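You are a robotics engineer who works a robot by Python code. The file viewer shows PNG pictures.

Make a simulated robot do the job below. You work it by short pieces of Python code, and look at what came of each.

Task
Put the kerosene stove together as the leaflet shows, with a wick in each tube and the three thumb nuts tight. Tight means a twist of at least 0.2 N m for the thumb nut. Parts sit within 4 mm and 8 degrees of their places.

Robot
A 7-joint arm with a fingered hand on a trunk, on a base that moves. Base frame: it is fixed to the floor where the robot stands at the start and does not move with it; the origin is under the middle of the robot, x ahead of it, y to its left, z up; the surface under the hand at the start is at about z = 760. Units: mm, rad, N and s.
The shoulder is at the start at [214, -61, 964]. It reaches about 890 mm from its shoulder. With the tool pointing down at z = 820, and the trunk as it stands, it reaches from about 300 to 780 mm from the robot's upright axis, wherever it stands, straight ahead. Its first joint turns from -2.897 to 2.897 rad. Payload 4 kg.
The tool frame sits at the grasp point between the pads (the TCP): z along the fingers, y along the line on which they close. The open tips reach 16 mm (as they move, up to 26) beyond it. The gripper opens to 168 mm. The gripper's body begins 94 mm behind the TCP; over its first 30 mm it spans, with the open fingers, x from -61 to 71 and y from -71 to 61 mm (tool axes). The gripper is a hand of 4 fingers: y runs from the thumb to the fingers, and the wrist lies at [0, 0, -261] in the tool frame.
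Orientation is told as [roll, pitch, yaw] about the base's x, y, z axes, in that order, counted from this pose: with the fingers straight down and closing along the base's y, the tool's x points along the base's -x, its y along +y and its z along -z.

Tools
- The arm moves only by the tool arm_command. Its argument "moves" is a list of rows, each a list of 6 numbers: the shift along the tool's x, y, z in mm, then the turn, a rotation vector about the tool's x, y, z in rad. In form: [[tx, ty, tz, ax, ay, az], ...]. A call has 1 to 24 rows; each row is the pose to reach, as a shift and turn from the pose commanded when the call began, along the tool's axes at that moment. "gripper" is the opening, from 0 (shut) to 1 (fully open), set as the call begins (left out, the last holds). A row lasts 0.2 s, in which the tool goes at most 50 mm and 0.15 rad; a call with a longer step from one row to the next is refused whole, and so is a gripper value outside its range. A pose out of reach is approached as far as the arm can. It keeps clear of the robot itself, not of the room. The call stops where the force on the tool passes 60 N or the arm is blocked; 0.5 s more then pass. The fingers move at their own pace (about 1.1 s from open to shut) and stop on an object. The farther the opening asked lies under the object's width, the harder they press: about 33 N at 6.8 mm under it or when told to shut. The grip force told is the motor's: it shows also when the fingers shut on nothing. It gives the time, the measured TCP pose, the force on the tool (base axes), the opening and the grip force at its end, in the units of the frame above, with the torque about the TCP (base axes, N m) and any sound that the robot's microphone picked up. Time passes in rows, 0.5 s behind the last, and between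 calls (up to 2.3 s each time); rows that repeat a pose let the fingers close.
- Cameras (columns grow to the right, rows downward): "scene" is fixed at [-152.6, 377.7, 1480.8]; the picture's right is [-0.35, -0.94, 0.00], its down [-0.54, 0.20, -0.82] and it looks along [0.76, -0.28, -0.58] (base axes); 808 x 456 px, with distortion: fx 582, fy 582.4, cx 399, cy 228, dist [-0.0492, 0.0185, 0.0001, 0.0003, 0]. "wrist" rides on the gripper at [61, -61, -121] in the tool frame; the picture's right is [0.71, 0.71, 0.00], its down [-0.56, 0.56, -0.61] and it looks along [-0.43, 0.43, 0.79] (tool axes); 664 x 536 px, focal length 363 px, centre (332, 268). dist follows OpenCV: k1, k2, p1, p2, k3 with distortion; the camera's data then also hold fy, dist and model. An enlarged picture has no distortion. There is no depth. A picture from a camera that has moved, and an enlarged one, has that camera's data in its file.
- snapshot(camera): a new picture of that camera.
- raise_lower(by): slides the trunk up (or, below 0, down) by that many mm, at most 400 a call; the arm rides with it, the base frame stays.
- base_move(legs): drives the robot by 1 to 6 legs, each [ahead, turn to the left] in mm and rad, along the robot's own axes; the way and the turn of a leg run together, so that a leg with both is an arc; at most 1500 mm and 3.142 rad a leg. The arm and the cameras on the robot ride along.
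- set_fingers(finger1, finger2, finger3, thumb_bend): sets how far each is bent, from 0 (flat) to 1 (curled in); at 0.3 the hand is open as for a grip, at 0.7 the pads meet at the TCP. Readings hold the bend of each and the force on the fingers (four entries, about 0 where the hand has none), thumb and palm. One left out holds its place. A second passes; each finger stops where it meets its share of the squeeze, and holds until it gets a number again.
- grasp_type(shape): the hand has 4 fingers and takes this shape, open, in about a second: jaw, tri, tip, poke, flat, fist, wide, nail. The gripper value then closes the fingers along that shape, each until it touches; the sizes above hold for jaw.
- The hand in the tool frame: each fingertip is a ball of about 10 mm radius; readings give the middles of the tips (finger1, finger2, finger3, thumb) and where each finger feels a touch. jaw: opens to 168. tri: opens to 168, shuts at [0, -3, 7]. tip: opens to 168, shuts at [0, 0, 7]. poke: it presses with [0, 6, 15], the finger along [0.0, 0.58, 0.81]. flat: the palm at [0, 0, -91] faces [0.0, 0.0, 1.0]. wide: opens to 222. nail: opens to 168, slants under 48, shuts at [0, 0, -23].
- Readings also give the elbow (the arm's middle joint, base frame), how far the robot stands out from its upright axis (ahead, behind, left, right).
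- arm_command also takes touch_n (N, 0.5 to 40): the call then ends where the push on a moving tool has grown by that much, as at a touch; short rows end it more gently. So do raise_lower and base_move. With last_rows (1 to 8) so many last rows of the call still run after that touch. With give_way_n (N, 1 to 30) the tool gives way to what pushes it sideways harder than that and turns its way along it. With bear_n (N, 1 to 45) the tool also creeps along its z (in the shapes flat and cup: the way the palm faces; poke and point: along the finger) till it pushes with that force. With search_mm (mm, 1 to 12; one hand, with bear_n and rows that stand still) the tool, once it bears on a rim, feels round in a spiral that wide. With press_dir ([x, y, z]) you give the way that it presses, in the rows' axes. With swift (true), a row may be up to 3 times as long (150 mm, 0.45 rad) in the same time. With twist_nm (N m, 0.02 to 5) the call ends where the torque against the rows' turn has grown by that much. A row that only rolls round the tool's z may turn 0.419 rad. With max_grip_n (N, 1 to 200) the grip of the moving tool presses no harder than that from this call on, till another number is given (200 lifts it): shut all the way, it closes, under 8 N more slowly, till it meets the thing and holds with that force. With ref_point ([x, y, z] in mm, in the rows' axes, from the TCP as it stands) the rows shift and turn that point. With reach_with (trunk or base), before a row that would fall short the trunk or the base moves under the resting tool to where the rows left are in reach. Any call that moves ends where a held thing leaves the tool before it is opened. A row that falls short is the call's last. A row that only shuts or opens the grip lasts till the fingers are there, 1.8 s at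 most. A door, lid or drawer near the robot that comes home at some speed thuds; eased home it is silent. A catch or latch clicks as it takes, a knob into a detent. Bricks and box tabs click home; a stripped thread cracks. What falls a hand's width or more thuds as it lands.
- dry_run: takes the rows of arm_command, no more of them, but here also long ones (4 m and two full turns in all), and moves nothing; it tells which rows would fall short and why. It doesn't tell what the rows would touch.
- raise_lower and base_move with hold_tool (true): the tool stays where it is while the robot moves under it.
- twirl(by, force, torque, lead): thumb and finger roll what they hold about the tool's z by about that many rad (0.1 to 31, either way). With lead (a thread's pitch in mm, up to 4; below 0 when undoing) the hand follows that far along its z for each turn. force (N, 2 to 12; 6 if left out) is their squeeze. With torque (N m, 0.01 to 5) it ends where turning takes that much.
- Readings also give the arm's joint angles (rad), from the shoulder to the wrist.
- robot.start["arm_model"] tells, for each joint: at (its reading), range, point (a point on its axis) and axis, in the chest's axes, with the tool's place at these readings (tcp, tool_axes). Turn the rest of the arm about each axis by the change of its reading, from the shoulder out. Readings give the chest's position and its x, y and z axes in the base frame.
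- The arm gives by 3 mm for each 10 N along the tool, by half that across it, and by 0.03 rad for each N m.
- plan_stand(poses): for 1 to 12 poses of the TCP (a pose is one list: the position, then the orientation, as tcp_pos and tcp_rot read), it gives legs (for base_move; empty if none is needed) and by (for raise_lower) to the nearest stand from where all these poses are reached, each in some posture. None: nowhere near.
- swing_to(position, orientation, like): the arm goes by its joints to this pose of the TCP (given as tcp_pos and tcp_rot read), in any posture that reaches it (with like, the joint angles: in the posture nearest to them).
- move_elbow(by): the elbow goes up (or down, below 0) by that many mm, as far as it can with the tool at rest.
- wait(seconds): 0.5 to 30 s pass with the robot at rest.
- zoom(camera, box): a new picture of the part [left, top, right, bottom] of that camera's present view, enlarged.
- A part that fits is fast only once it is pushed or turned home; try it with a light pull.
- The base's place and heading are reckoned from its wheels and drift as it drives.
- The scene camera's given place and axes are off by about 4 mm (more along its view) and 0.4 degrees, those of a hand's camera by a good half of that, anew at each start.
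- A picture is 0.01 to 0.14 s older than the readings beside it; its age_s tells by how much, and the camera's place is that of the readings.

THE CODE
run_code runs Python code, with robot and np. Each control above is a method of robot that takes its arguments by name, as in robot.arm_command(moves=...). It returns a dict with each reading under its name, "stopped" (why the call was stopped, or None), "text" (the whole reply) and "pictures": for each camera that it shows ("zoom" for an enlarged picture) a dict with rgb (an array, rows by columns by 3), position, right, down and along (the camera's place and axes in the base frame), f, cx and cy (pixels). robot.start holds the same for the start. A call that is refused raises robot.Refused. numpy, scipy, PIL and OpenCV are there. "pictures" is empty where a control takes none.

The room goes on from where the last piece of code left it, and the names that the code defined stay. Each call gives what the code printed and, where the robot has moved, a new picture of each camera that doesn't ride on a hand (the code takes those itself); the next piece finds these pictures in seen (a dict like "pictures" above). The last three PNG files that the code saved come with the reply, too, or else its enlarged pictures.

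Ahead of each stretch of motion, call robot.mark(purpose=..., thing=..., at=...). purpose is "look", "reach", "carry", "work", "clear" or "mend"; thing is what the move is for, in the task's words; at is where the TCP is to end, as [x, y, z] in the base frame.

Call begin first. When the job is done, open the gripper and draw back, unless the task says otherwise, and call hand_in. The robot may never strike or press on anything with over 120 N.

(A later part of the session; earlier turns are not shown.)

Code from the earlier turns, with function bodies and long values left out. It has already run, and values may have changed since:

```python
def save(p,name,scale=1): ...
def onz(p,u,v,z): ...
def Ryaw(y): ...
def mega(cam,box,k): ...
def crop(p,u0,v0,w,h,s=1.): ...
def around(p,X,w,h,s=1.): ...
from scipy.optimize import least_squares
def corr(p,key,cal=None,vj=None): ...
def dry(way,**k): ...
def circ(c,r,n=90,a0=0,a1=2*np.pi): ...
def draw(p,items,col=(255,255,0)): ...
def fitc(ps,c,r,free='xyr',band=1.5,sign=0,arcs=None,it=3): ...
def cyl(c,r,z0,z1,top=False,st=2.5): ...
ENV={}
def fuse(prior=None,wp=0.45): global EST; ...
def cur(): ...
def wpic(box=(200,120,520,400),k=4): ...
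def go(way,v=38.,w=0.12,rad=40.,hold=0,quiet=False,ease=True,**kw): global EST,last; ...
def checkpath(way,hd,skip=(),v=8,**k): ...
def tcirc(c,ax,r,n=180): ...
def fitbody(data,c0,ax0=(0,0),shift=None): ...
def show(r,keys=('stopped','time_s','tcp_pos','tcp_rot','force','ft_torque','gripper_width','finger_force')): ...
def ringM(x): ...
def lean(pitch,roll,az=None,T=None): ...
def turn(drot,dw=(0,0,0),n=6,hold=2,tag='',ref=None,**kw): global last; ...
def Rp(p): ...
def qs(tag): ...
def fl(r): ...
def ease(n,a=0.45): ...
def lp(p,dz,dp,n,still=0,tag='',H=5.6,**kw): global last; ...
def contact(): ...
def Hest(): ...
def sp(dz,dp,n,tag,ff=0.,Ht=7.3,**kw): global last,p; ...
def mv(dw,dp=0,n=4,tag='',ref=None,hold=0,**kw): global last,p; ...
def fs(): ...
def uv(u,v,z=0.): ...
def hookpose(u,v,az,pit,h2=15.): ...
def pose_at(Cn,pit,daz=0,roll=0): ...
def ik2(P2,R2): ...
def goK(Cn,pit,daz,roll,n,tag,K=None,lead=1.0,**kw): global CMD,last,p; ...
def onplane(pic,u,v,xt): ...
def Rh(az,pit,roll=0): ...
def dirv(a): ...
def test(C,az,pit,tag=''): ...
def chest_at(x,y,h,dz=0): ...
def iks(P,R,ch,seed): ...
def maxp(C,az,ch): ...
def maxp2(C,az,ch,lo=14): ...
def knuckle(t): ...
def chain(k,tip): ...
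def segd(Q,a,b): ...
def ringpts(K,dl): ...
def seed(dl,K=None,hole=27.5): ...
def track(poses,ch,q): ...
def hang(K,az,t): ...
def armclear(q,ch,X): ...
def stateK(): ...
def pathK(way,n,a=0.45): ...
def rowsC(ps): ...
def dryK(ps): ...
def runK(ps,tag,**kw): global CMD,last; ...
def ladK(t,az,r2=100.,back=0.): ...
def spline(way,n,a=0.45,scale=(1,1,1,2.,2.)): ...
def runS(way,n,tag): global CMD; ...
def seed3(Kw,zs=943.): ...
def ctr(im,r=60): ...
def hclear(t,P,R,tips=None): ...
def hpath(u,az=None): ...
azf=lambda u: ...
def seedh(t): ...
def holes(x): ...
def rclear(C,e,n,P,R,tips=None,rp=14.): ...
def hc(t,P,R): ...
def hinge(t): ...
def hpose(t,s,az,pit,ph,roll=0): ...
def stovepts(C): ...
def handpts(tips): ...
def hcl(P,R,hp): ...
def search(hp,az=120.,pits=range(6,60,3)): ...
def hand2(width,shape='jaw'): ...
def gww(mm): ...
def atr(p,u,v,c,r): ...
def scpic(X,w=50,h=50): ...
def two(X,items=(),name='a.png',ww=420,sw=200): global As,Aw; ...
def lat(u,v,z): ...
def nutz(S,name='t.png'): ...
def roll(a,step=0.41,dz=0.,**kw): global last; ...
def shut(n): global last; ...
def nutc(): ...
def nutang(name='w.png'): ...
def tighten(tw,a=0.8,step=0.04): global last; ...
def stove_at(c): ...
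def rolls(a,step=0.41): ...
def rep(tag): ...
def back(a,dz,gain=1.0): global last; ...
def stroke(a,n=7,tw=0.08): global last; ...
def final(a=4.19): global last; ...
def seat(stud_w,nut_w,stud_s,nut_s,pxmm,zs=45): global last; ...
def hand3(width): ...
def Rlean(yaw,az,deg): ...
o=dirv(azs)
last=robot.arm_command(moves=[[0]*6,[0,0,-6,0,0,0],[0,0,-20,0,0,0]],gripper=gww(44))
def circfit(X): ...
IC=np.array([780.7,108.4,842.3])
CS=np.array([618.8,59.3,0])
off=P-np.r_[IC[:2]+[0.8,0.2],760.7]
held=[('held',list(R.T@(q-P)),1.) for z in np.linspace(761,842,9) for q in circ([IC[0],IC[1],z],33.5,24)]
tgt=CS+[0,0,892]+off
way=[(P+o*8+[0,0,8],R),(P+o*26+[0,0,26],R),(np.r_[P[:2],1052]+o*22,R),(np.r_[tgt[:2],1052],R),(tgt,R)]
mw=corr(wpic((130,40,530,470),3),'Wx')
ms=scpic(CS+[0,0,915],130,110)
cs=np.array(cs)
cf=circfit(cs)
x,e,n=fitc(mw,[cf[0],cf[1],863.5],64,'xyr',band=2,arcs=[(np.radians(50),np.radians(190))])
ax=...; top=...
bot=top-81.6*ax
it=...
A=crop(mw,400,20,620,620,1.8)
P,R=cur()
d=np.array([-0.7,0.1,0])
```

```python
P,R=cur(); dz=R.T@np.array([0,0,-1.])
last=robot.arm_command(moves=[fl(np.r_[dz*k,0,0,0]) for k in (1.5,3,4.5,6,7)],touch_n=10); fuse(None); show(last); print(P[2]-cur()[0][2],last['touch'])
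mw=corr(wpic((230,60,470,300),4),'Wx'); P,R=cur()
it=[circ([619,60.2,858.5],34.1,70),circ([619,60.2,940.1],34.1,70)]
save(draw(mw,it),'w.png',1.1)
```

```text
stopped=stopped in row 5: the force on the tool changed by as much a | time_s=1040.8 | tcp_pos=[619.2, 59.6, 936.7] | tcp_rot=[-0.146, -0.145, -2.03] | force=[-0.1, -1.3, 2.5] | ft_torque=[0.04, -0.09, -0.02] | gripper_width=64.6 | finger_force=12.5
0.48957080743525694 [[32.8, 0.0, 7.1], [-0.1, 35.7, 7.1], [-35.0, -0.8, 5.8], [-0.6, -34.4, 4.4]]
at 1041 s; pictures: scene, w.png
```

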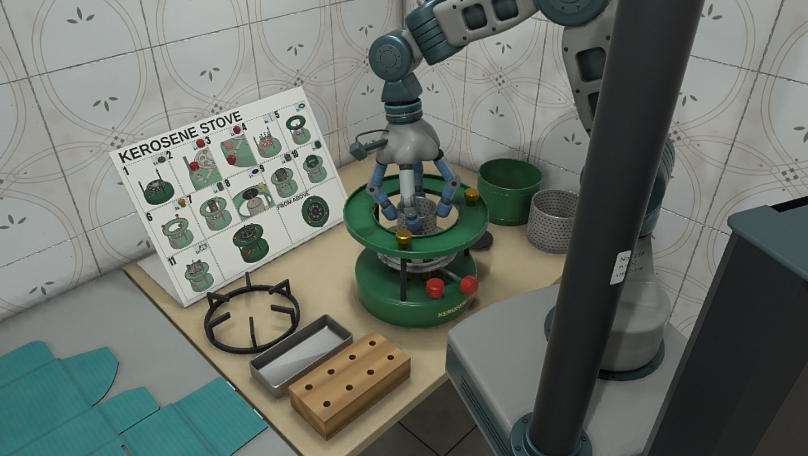

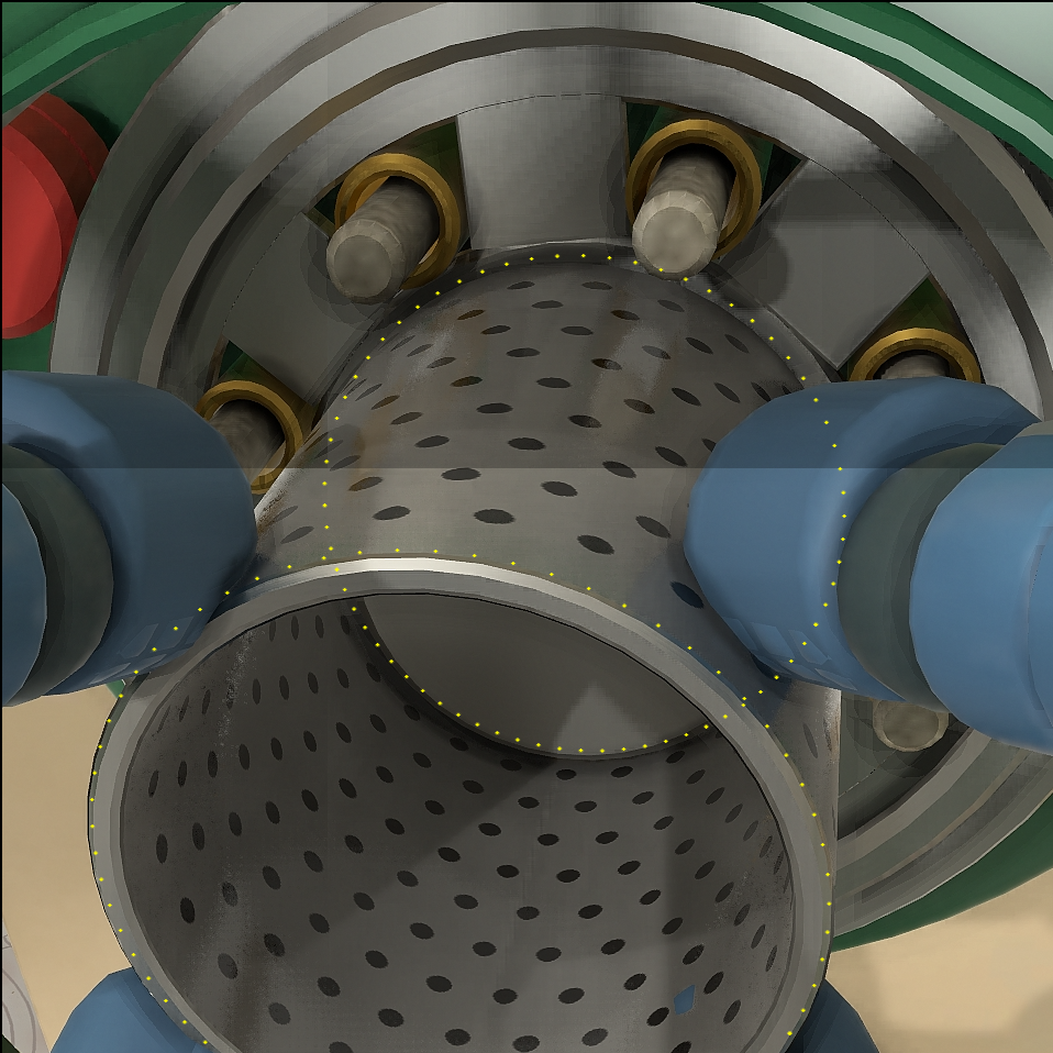

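```python
CS=np.array([619.0,60.0,0]); ENV['inner']=cyl(CS,34.1,859,941.5)
P,R0_=cur(); D=np.array([714.5,-113,785.]); R=Ryaw(np.radians(-16)); o=dirv(299)
way=[(P+[0,0,60],R0_),(np.r_[D[:2],1000]+o*10,R),(np.r_[D[:2],880]+o*8,R),(np.r_[D[:2],812]+o*1,R)]
robot.mark(purpose='clear',thing='inner perforated cylinder',at=fl(P+[0,0,50]))
last=robot.arm_command(moves=[[0]*6,[0]*6]+[fl(np.r_[R0_.T@[0,0,z],0,0,0]) for z in (8,22,38)],gripper=gww(81)); EST=(P+[0,0,38],R0_); print(last['stopped'],last['finger forces'])
checkpath(way,hand3(60),skip=('table',),rad=25)
robot.mark(purpose='reach',thing='black disc',at=fl(D+[0,0,3]))
go(way,rad=25,gripper=gww(34)); print(last['joint angles'],[l for l in last['text'].split('\n') if l.startswith(('heard','out of','the '))])
mw=corr(wpic((220,130,450,350),4),'Wx'); save(draw(mw,[circ(D,7,24),circ(D-[0,0,15],36.6,70)]),'w.png',1.2)
ms=scpic(CS+[0,0,930],110,80); save(draw(ms,[circ(CS+[-1.5,1,941],34.1,70)]),'z.png',1.4)
```

```text
None [0.0, 0.1, 0.0, 0.0, 0.1, 0.1]
clearance {}
est [ 714.32 -114.08  809.44] [-0.005, 0.01, -0.279] stopped=None | time_s=1047.8 | force=[0.5, -0.1, -0.1] | ft_torque=[0.0, 0.02, -0.02] | gripper_width=35.1 | finger_force=0.1
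[1.056, -1.311, 0.602, 1.908, 0.0, 0.642, -1.014] []
at 1048 s; pictures: scene, w.png, z.png
```

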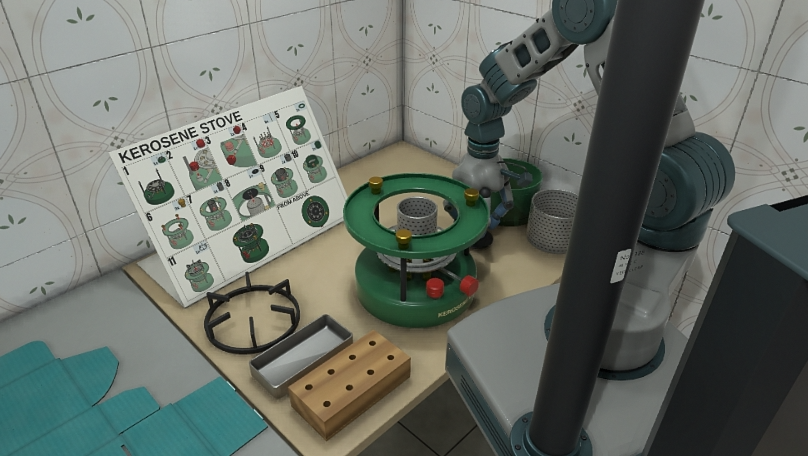

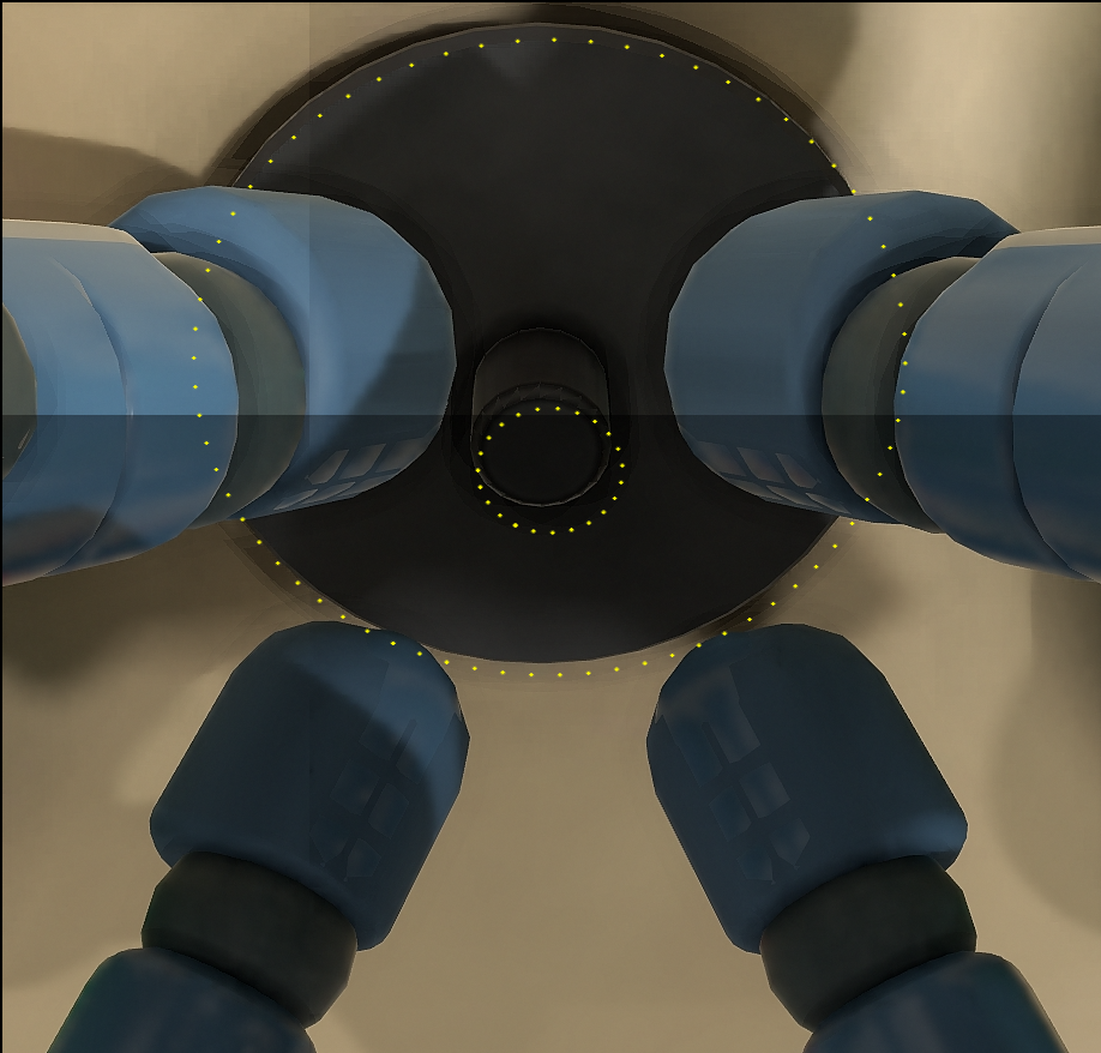

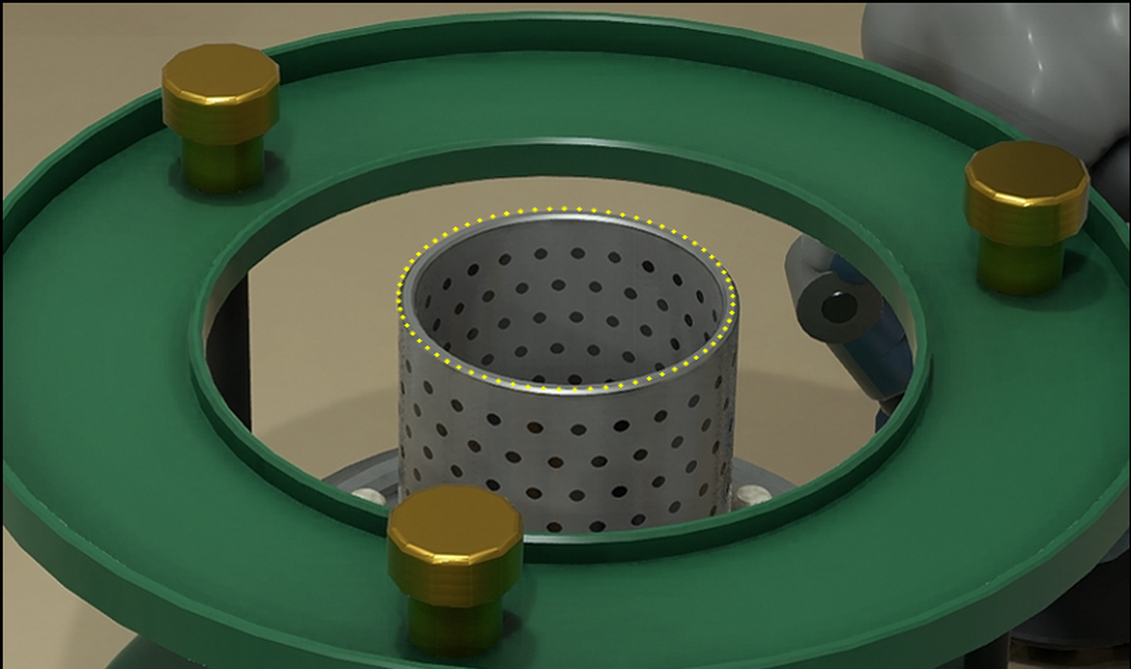

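```python
s=1/1.2
for zp in (767,768.5,770,771.5):
    far=onz(mw,540*s,661*s,zp); near=onz(mw,540*s,25*s,zp-2.5); c=(far+near)/2; c[2]=zp
    rk=np.linalg.norm(onz(mw,472*s,443*s,782)-onz(mw,610*s,443*s,782))/2
    kb=onz(mw,541*s,329*s,zp); d_=(c-kb)[:2]; 
    zt=[z for z in np.arange(775,792,.1)]; e=[np.linalg.norm(((onz(mw,541*s,392*s,z)+onz(mw,541*s,505*s,z))/2-c)[:2]) for z in zt]
    print(zp,c.round(2),'R',np.linalg.norm((far-near)[:2]).round(1)/2,'knob r',rk.round(2),'knob foot dist',np.linalg.norm(d_).round(2),'top',round(zt[int(np.argmin(e))],1),round(min(e),2))
print(last['tcp_pos'],last['fingertips'])
```

```text
767 [ 715.27 -113.65  767.  ] R 36.5 knob r 6.74 knob foot dist 6.51 top 780.2 0.09
768.5 [ 714.56 -114.04  768.5 ] R 36.15 knob r 6.74 knob foot dist 6.46 top 781.6 0.09
770 [ 713.86 -114.44  770.  ] R 35.8 knob r 6.74 knob foot dist 6.4 top 783.0 0.09
771.5 [ 713.15 -114.83  771.5 ] R 35.5 knob r 6.74 knob foot dist 6.35 top 784.3 0.09
[714.6, -114.1, 809.4] [[25.5, 0.7, 6.4], [-0.3, 26.1, 5.8], [-25.7, -0.4, 5.6], [0.5, -25.2, 6.0]]
at 1048 s; pictures: none, as the robot has not moved
```

```python
D=np.array([714.5,-114.1,781.8])
go([(np.r_[D[:2],791],R)],v=12,quiet=True,gripper=gww(26)); go([(np.r_[D[:2],781],R)],v=1.2,ease=False,touch_n=1.8); print(last['finger forces'],last['touch'])
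if last['stopped']:
    last=robot.arm_command(moves=[[0,0,-0.3,0,0,0]],gripper=0.,max_grip_n=9); 
    last=robot.arm_command(moves=[[0]*6]); fuse(None); print(last['text'])
mw=corr(wpic((220,150,450,370),4),'Wx'); save(np.clip(mw['rgb']*1.6,0,255).astype(np.uint8),'w.png',1.0)
```

```text
est [ 714.87 -114.31  787.06] [0.002, -0.002, -0.278] stopped=stopped in row 7: the force on the tool changed by as much a | time_s=1050.7 | force=[0.0, 0.0, 0.8] | ft_torque=[-0.03, 0.06, -0.05] | gripper_width=25.7 | finger_force=0.0
[0.2, 0.0, 0.0, 0.1, 0.5, 0.0] [None, None, None, [1.5, -23.8, 17.4]]
time_s: 1052.0
tcp_pos: [714.6, -113.5, 786.6]
tcp_rot: [0.003, -0.002, -0.278]
force: [-0.5, 0.0, 0.4]
mean force: [-0.27, -0.07, 0.52]
ft_torque: [0.0, 0.02, -0.01]
gripper_width: 9.2
finger_force: 9.2
shape: wide
bend: [0.69, 0.68, 0.67, 0.68]
finger forces: [7.0, 8.5, 8.4, 0.0, 9.2, 0.1]
fingertips: [[11.4, 0.0, 5.9], [-0.2, 15.0, 6.1], [-16.3, 0.2, 6.3], [0.5, -13.0, 6.4]]
touch: [[5.6, -0.3, 5.8], [-2.2, 8.8, 6.0], [-9.1, 0.8, 6.7], [-0.8, -5.6, 6.2]]
joint angles: [1.054, -1.307, 0.658, 1.915, -0.002, 0.567, -1.016]
elbow: [536.2, -164.3, 1270.6]
joints allow a turn about the tool's z of: [4.014, -1.92]
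trunk travel left (down, up): [-569.0, 21.0]
robot x, y, heading: [212.9, -77.5, 0.024]
stands out: [571.0, 256.0, 267.0, 267.0]
chest position: [209.4, -75.9, 1084.7]
chest axes: [[0.9997, 0.0244, -0.0001], [-0.0244, 0.9997, 0.0], [0.0001, 0.0, 1.0]]
stops so far: 3, the hardest at 104 N
at 1052 s; pictures: scene, w.png
```

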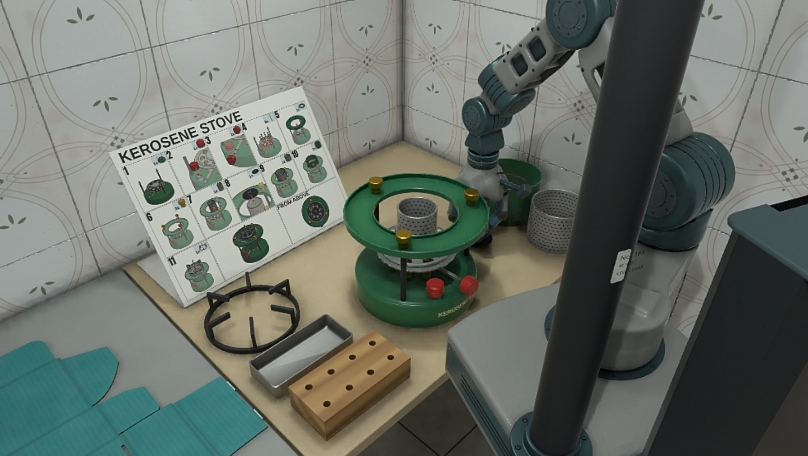

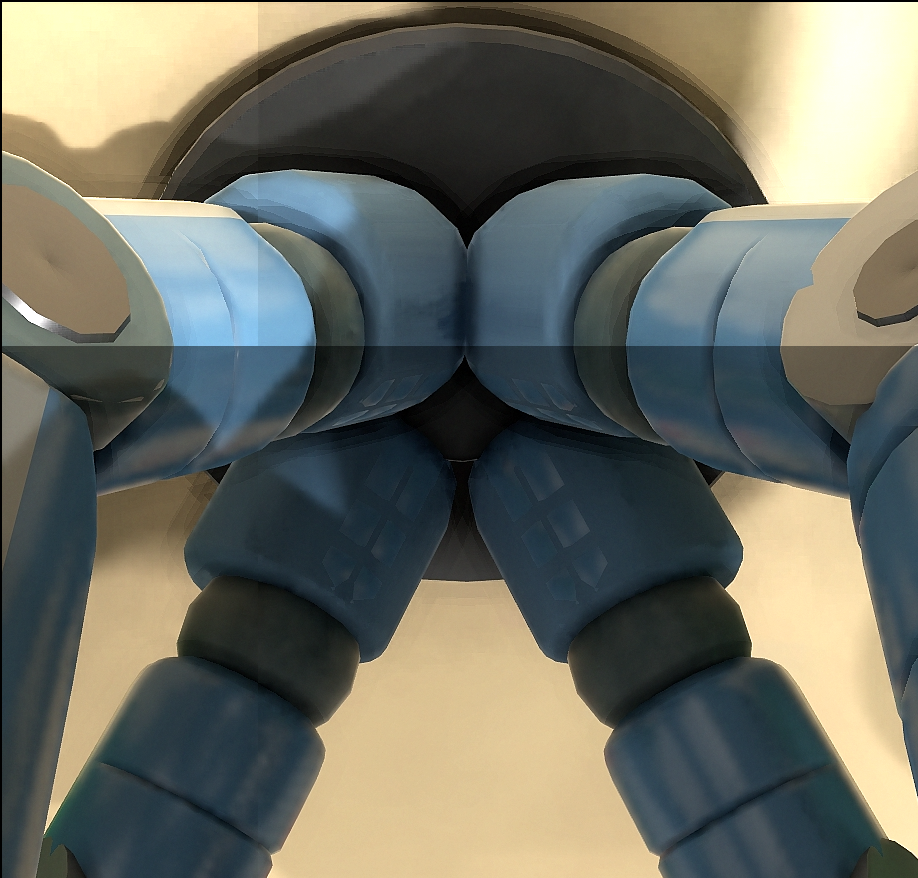

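```python
ENV.pop('disc',None); P,R=cur(); Rn=Ryaw(np.radians(23)); off=np.array(nutc()); o=dirv(299); tgt=CS-Rn@off+[0,0,974]
way=[(P+o*2+[0,0,12],R),(P+o*8+[0,0,60],R),(P+o*8+[0,0,160],R),(np.r_[P[:2],1000]-o*10,Ryaw(np.radians(-8))),(np.r_[tgt[:2],1000],Rn),(tgt,Rn)]
held=[('held',list(q),1.) for z in (18,26) for q in circ([0,0,z],36,24)]
checkpath(way,hand3(12)+held,skip=('table',),rad=25)
robot.mark(purpose='carry',thing='black disc',at=fl(tgt-[0,0,12]))
go(way,rad=25); print(last['touch'],last['finger forces'],last['joint angles'])
mw=corr(wpic((220,110,450,330),4),'Wx'); ms=scpic(CS+[0,0,945],70,60); P,R=cur()
it=[circ(CS+[0,0,941.3],34.1,60),circ(P+R@off-[0,0,17.4],36.3,70)]
A=dict(mw,rgb=np.clip(mw['rgb']*1.3,0,255).astype(np.uint8)); save(draw(A,it),'w.png',1.1); As=around(ms,CS+[0,0,945],380,300,3); save(As,'z.png')
```

```text
clearance {'inner': (5.5, 'held', [618.0, 58.0, 974.0])}
est [617.95  58.73 974.11] [-0.001, 0.002, 0.4] stopped=None | time_s=1055.1 | force=[-0.3, 1.2, -0.7] | ft_torque=[0.02, -0.03, -0.04] | gripper_width=9.0 | finger_force=9.0
[[5.8, 1.8, 7.8], [-2.3, 7.6, 5.2], [-8.6, 1.6, 6.3], [-1.4, -5.0, 6.4]] [7.2, 8.6, 9.5, 0.1, 9.2, 0.1] [0.745, -1.548, 0.103, 1.972, 0.002, 1.07, -1.145]
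at 1055 s; pictures: scene, w.png, z.png
```

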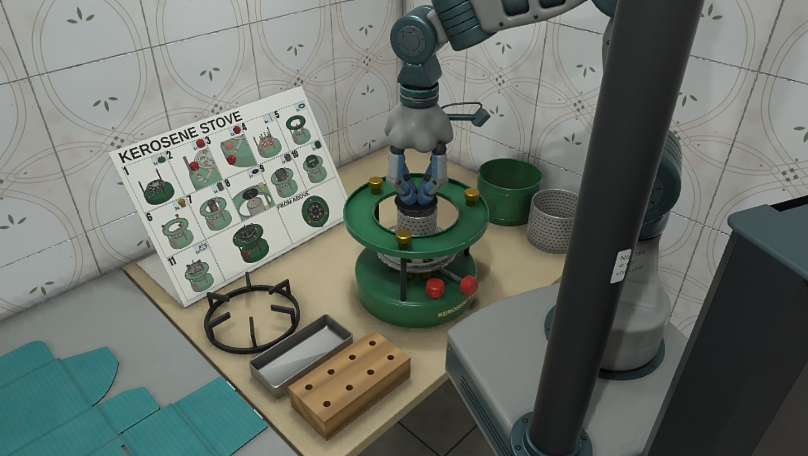

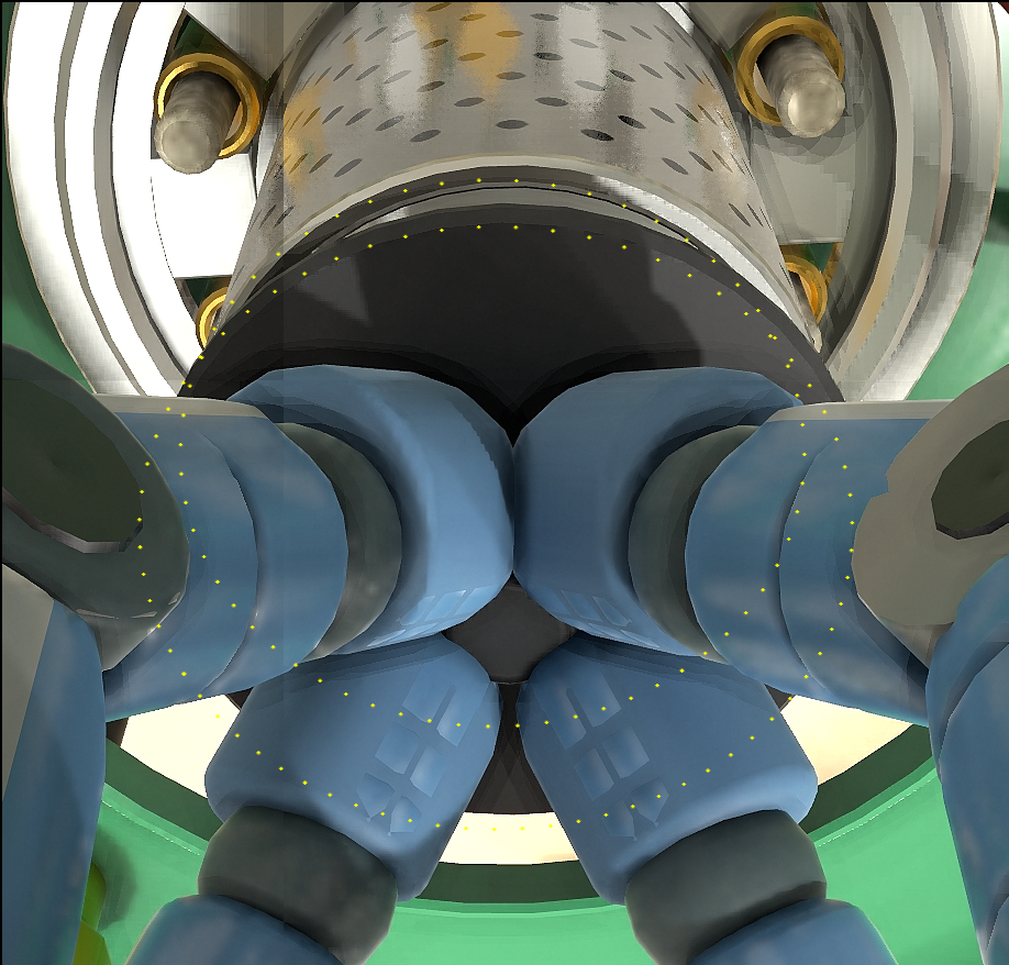

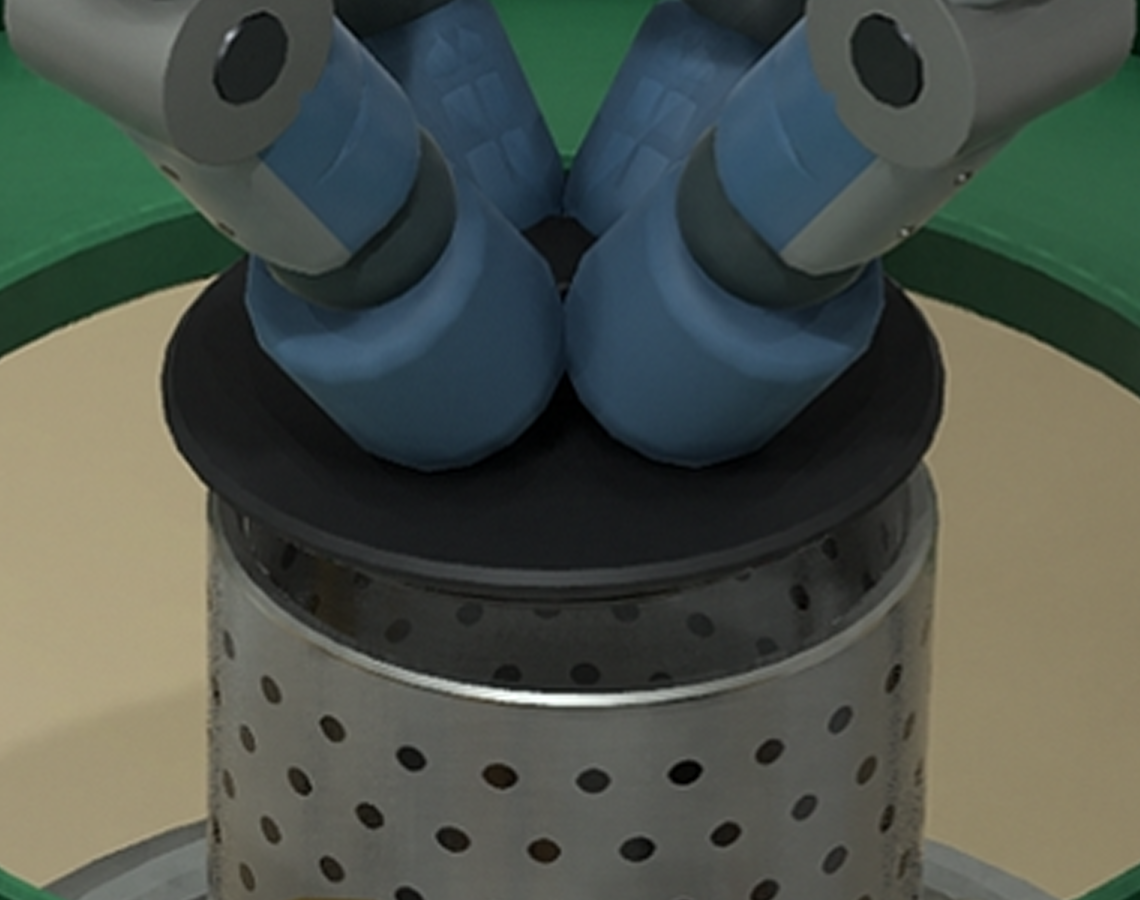

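```python
s=1/1.1
def cfix(X,r):
    return least_squares(lambda c: np.linalg.norm(X[:,:2]-c,axis=1)-r,CS[:2]).x
xc,e1,_=fitc(mw,[*cfix(np.array([onz(mw,u*s,v*s,940.3) for u,v in ((280,245),(340,193),(420,162),(500,154),(580,163),(660,193),(730,245))]),34.1),940.3],34.1,'xy',band=0.8,arcs=[(np.radians(200),np.radians(296))])
zd=P[2]-20; xd,e2,_=fitc(mw,[*cfix(np.array([onz(mw,u*s,v*s,zd) for u,v in ((200,370),(260,297),(350,235),(510,205),(670,235),(765,297),(830,375))]),36.4),zd],36.4,'xy',band=0.8,arcs=[(np.radians(195),np.radians(300))])
ew=(R_:=cur()[1])@np.array([1,1,0])/2**.5; a=(xc[:2]-xd[:2])@ew[:2]; v=(P-As['position'])[:2]; v/=np.linalg.norm(v); es=np.array([v[1],-v[0]])
print(xc,xd,e1,e2,'wrist lateral',a,'wrist depth',(xc[:2]-xd[:2])@es)
d=np.r_[np.linalg.solve(np.array([ew[:2],es]),[a,1.9]),0]; print(d)
go([(P+d-[0,0,3],Rn),(P+d-[0,0,17],Rn)],v=2.5,rad=1,ease=False,touch_n=2.0); print('down',P[2]-cur()[0][2],last['touch'])
ms=scpic(CS+[0,0,945],70,60); As=around(ms,CS+[0,0,945],380,300,3); save(As,'z.png')
```

```text
[617.25  59.06 940.3   34.1 ] [617.33  60.34 954.11  36.4 ] 0.2 0.1 wrist lateral -0.40720384161372686 wrist depth 1.2088025903593314
[-0.34 -1.91  0.  ]
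est [617.34  55.92 961.58] [-0.001, 0.001, 0.399] stopped=stopped in row 7: the force on the tool changed by as much a | time_s=1057.1 | force=[0.0, -0.7, 1.8] | ft_torque=[-0.03, -0.02, -0.02] | gripper_width=9.6 | finger_force=9.2
down 12.527459004140042 [[5.8, 0.9, 6.5], [-1.0, 8.1, 6.7], [-9.7, 1.3, 8.3], [-1.1, -6.0, 5.7]]
at 1057 s; pictures: scene, z.png
```

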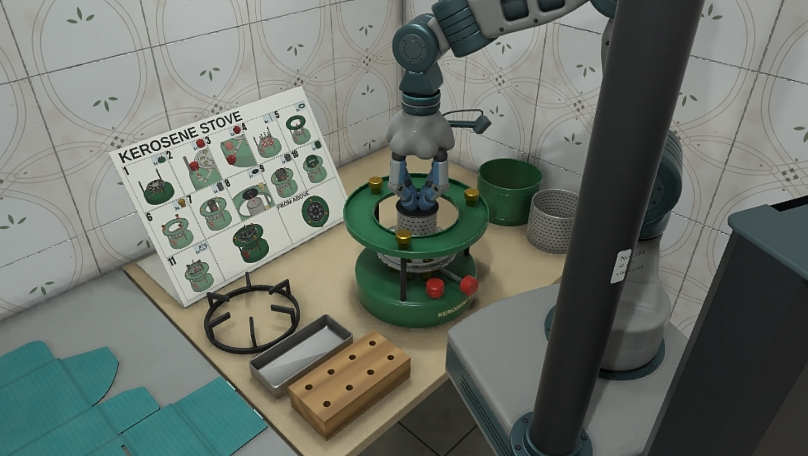

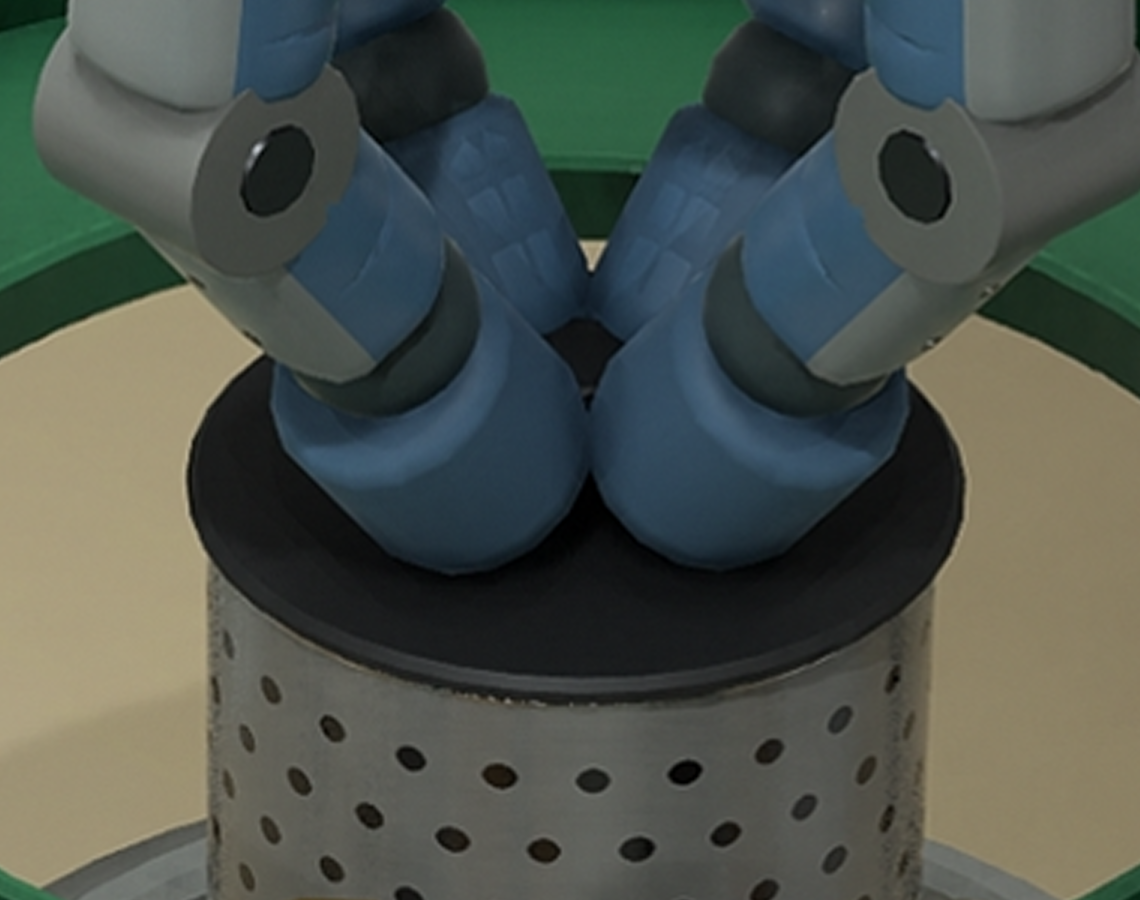

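```python
ENV['disc']=np.vstack([cyl(CS,36.5,941,944.3,True),cyl(CS,6.7,944,957.5,True)])
P,R0_=cur(); O=np.array([669,-274,845.]); R=Ryaw(np.radians(-28)); ENV['outer']=cyl(O,57,761,846)
robot.mark(purpose='clear',thing='black disc',at=fl(P+[0,0,35]))
last=robot.arm_command(moves=[[0,0,-0.3,0,0,0],[0,0,-2,0,0,0],[0,0,-10,0,0,0],[0,0,-24,0,0,0]],gripper=gww(30)); EST=(P+[0,0,24],R0_); print(last['stopped'],last['finger forces'])
way=[(P+[0,-10,42],R0_),(np.r_[O[:2],985]+[0,20,0],R),(np.r_[O[:2],873],R)]
checkpath(way,hand3(132),skip=('table',),rad=45); dry(way,rad=45)
robot.mark(purpose='reach',thing='outer perforated cylinder',at=fl(O+[0,0,3]))
go(way,rad=45,gripper=gww(132)); print(last['joint angles'],last['fingertips'],[l for l in last['text'].split('\n') if l.startswith(('heard','out of','the '))])
mw=corr(wpic((100,60,560,470),3),'Wx'); save(draw(mw,[circ(O,57,80),circ(np.r_[O[:2],760.7],54,80)]),'w.png',0.9)
ms=scpic(CS+[0,0,930],110,80); save(ms,'z.png',1.2)
```

```text
None [0.0, 0.0, 0.0, 0.0, 0.1, 0.0]
clearance {}
every row is in reach
est [ 669.67 -273.34  873.21] [0.003, 0.0, -0.484] stopped=None | time_s=1062.1 | force=[0.5, 0.3, 0.5] | ft_torque=[-0.01, 0.01, -0.02] | gripper_width=130.4 | finger_force=0.0
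[1.225, -1.07, 0.339, 2.053, -0.002, 0.747, -1.218] [[74.9, -0.3, 5.7], [-0.3, 75.3, 5.9], [-75.3, -0.2, 6.9], [-0.1, -74.5, 5.8]] []
at 1062 s; pictures: scene, w.png, z.png
```

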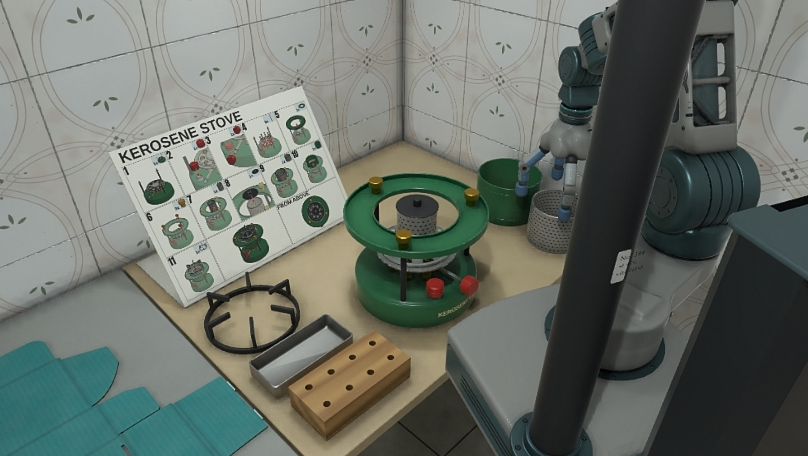

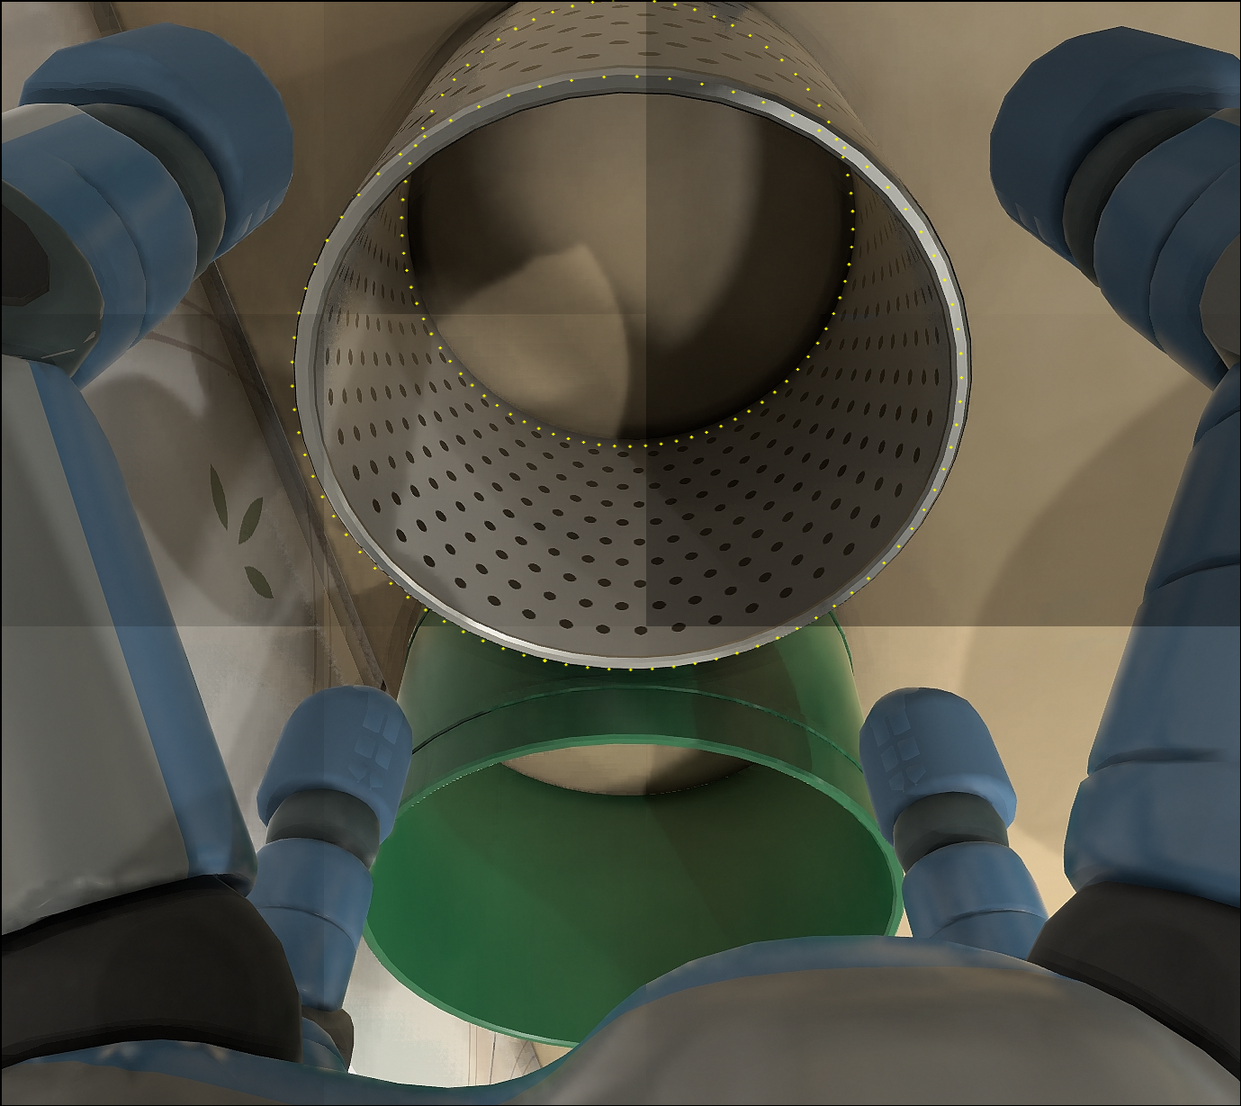

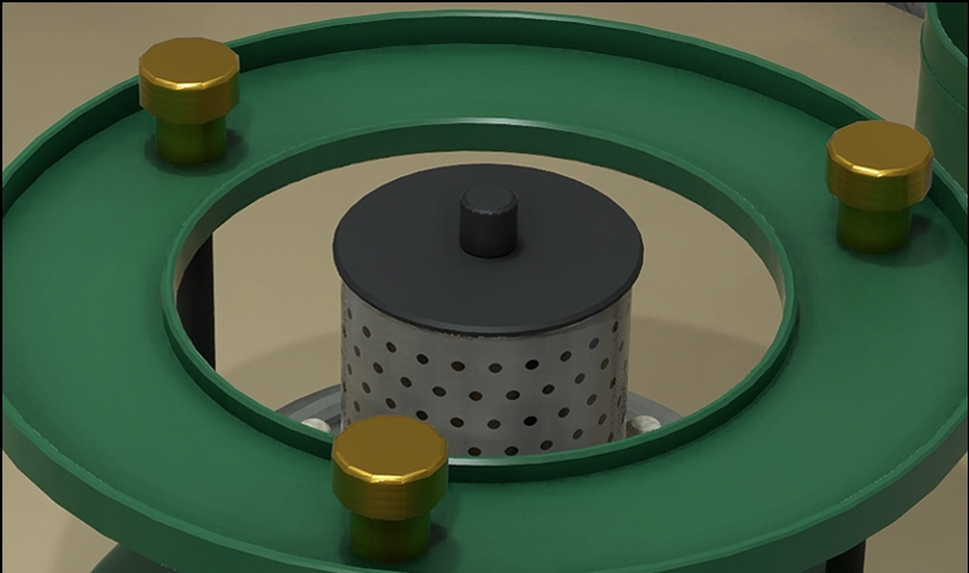

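```python
s=1/0.9
print('foot inner',circfit(np.array([onz(mw,u*s,v*s,760.7) for u,v in ((408,190),(416,280),(460,365),(540,422),(630,440),(720,422),(800,360),(843,280),(852,200))])).round(2))
oo=((295,370),(325,490),(420,600),(520,652),(630,669),(750,646),(860,590),(945,480),(971,370),(935,240),(850,140),(750,88),(635,72),(520,88),(410,145),(325,250))
oi=((315,370),(345,485),(432,590),(525,640),(630,657),(745,635),(850,578),(928,475),(951,370),(918,252),(838,158),(745,110),(635,93),(525,110),(422,163),(343,260))
for zt in (842,844,846,848):
    print(zt,'outer',circfit(np.array([onz(mw,u*s,v*s,zt) for u,v in oo])).round(2),'inner',circfit(np.array([onz(mw,u*s,v*s,zt) for u,v in oi])).round(2))
dr=((363,910),(395,820),(480,765),(635,734),(790,765),(870,815),(903,900),(400,985),(480,1027),(570,1047))
for zt in (848,851,854): print(zt,'drum',circfit(np.array([onz(mw,u*s,v*s,zt) for u,v in dr])).round(2))
print('drum far foot',onz(mw,630*s,795*s,760.7))
ms=corr(mega('scene',[470,150,590,260],6),'S')
save(draw(ms,[circ([668,-272.5,844],57.5,70),circ([668,-272.5,760.7],57.5,70),circ([802.5,-231,852],68.3,70),circ([802.5,-231,760.7],68.3,70)]),'z.png',1.4)
```

```text
foot inner [ 667.9  -273.79   53.2 ]
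842 outer [ 669.84 -272.61   58.31] inner [ 669.39 -272.66   54.97]
844 outer [ 668.72 -272.97   57.54] inner [ 668.27 -273.03   54.24]
846 outer [ 667.59 -273.34   56.77] inner [ 667.15 -273.39   53.51]
848 outer [ 666.47 -273.7    55.99] inner [ 666.03 -273.75   52.78]
848 drum [ 808.91 -228.76   71.88]
851 drum [ 804.27 -230.23   70.39]
854 drum [ 799.62 -231.71   68.9 ]
drum far foot [ 863.94 -211.67  760.7 ]
at 1062 s; pictures: z.png
```

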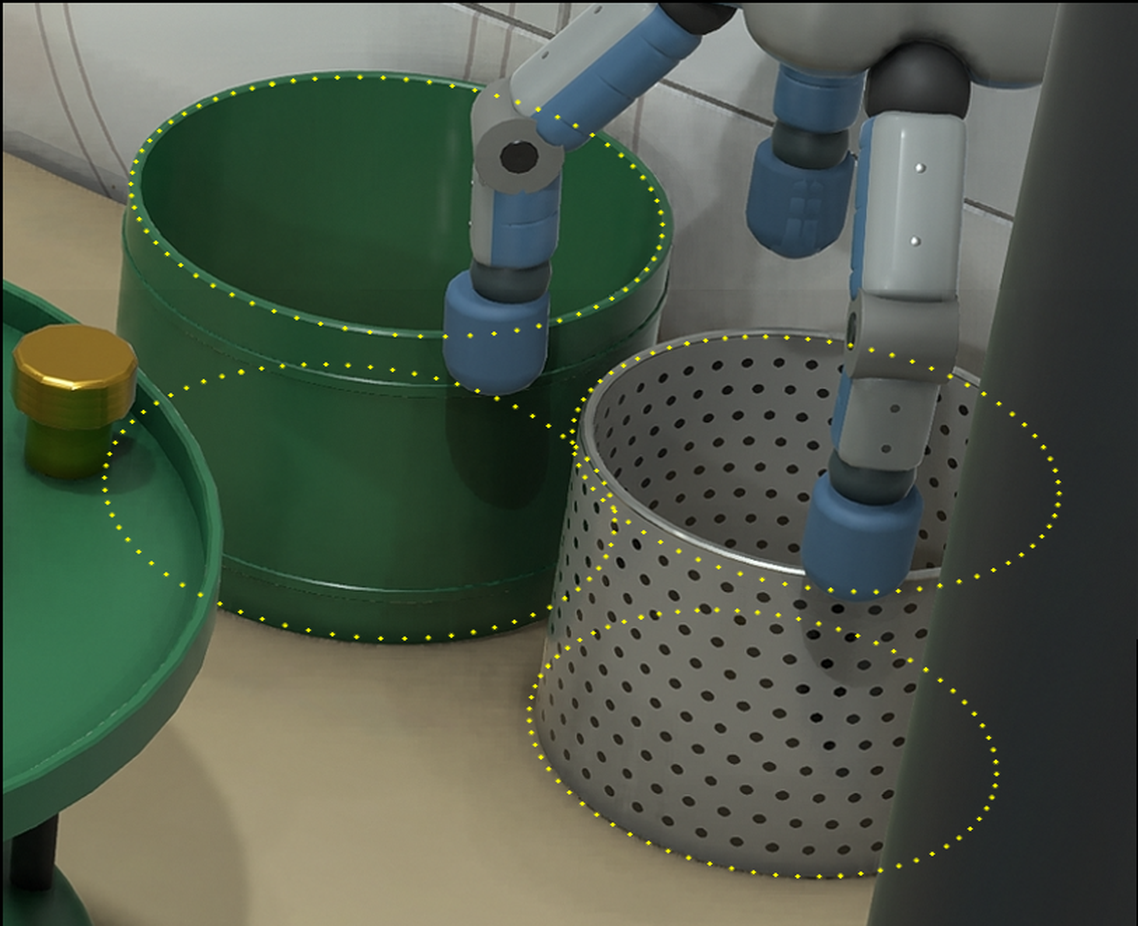

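```python
O=np.array([667.5,-273.5,846.5])
go([(np.r_[O[:2],862],R),(np.r_[O[:2],848.2],R)],v=8,rad=3,touch_n=4)
if not last['stopped']: shut(12); fuse(EST[0]); print(last['fingertips'])
mw=corr(wpic((100,90,560,470),3),'Wx'); save(draw(mw,[circ(O,56.6,80),circ(np.r_[O[:2],760.7],53.3,80)]),'w.png',0.8)
save(mega('scene',[510,170,590,250],6),'z.png',1.4)
```

```text
est [ 667.61 -273.41  849.43] [0.002, -0.001, -0.493] stopped=None | time_s=1063.8 | force=[-0.2, -0.4, 0.3] | ft_torque=[-0.01, -0.02, -0.02] | gripper_width=130.4 | finger_force=0.0
shut 1065.2 106.5 [8.9, 9.2, 8.9, 0.0, 10.3, 0.1] [[55.5, 0.3, 6.5], [0.8, 56.1, 5.9], [-57.2, -0.2, 6.1], [-0.5, -56.0, 7.4]] [-0.1, 0.0, -0.2]
[[63.4, -0.2, 6.1], [0.6, 62.8, 6.0], [-63.6, 1.1, 5.5], [-0.7, -63.0, 5.6]]
at 1065 s; pictures: scene, w.png, z.png
```

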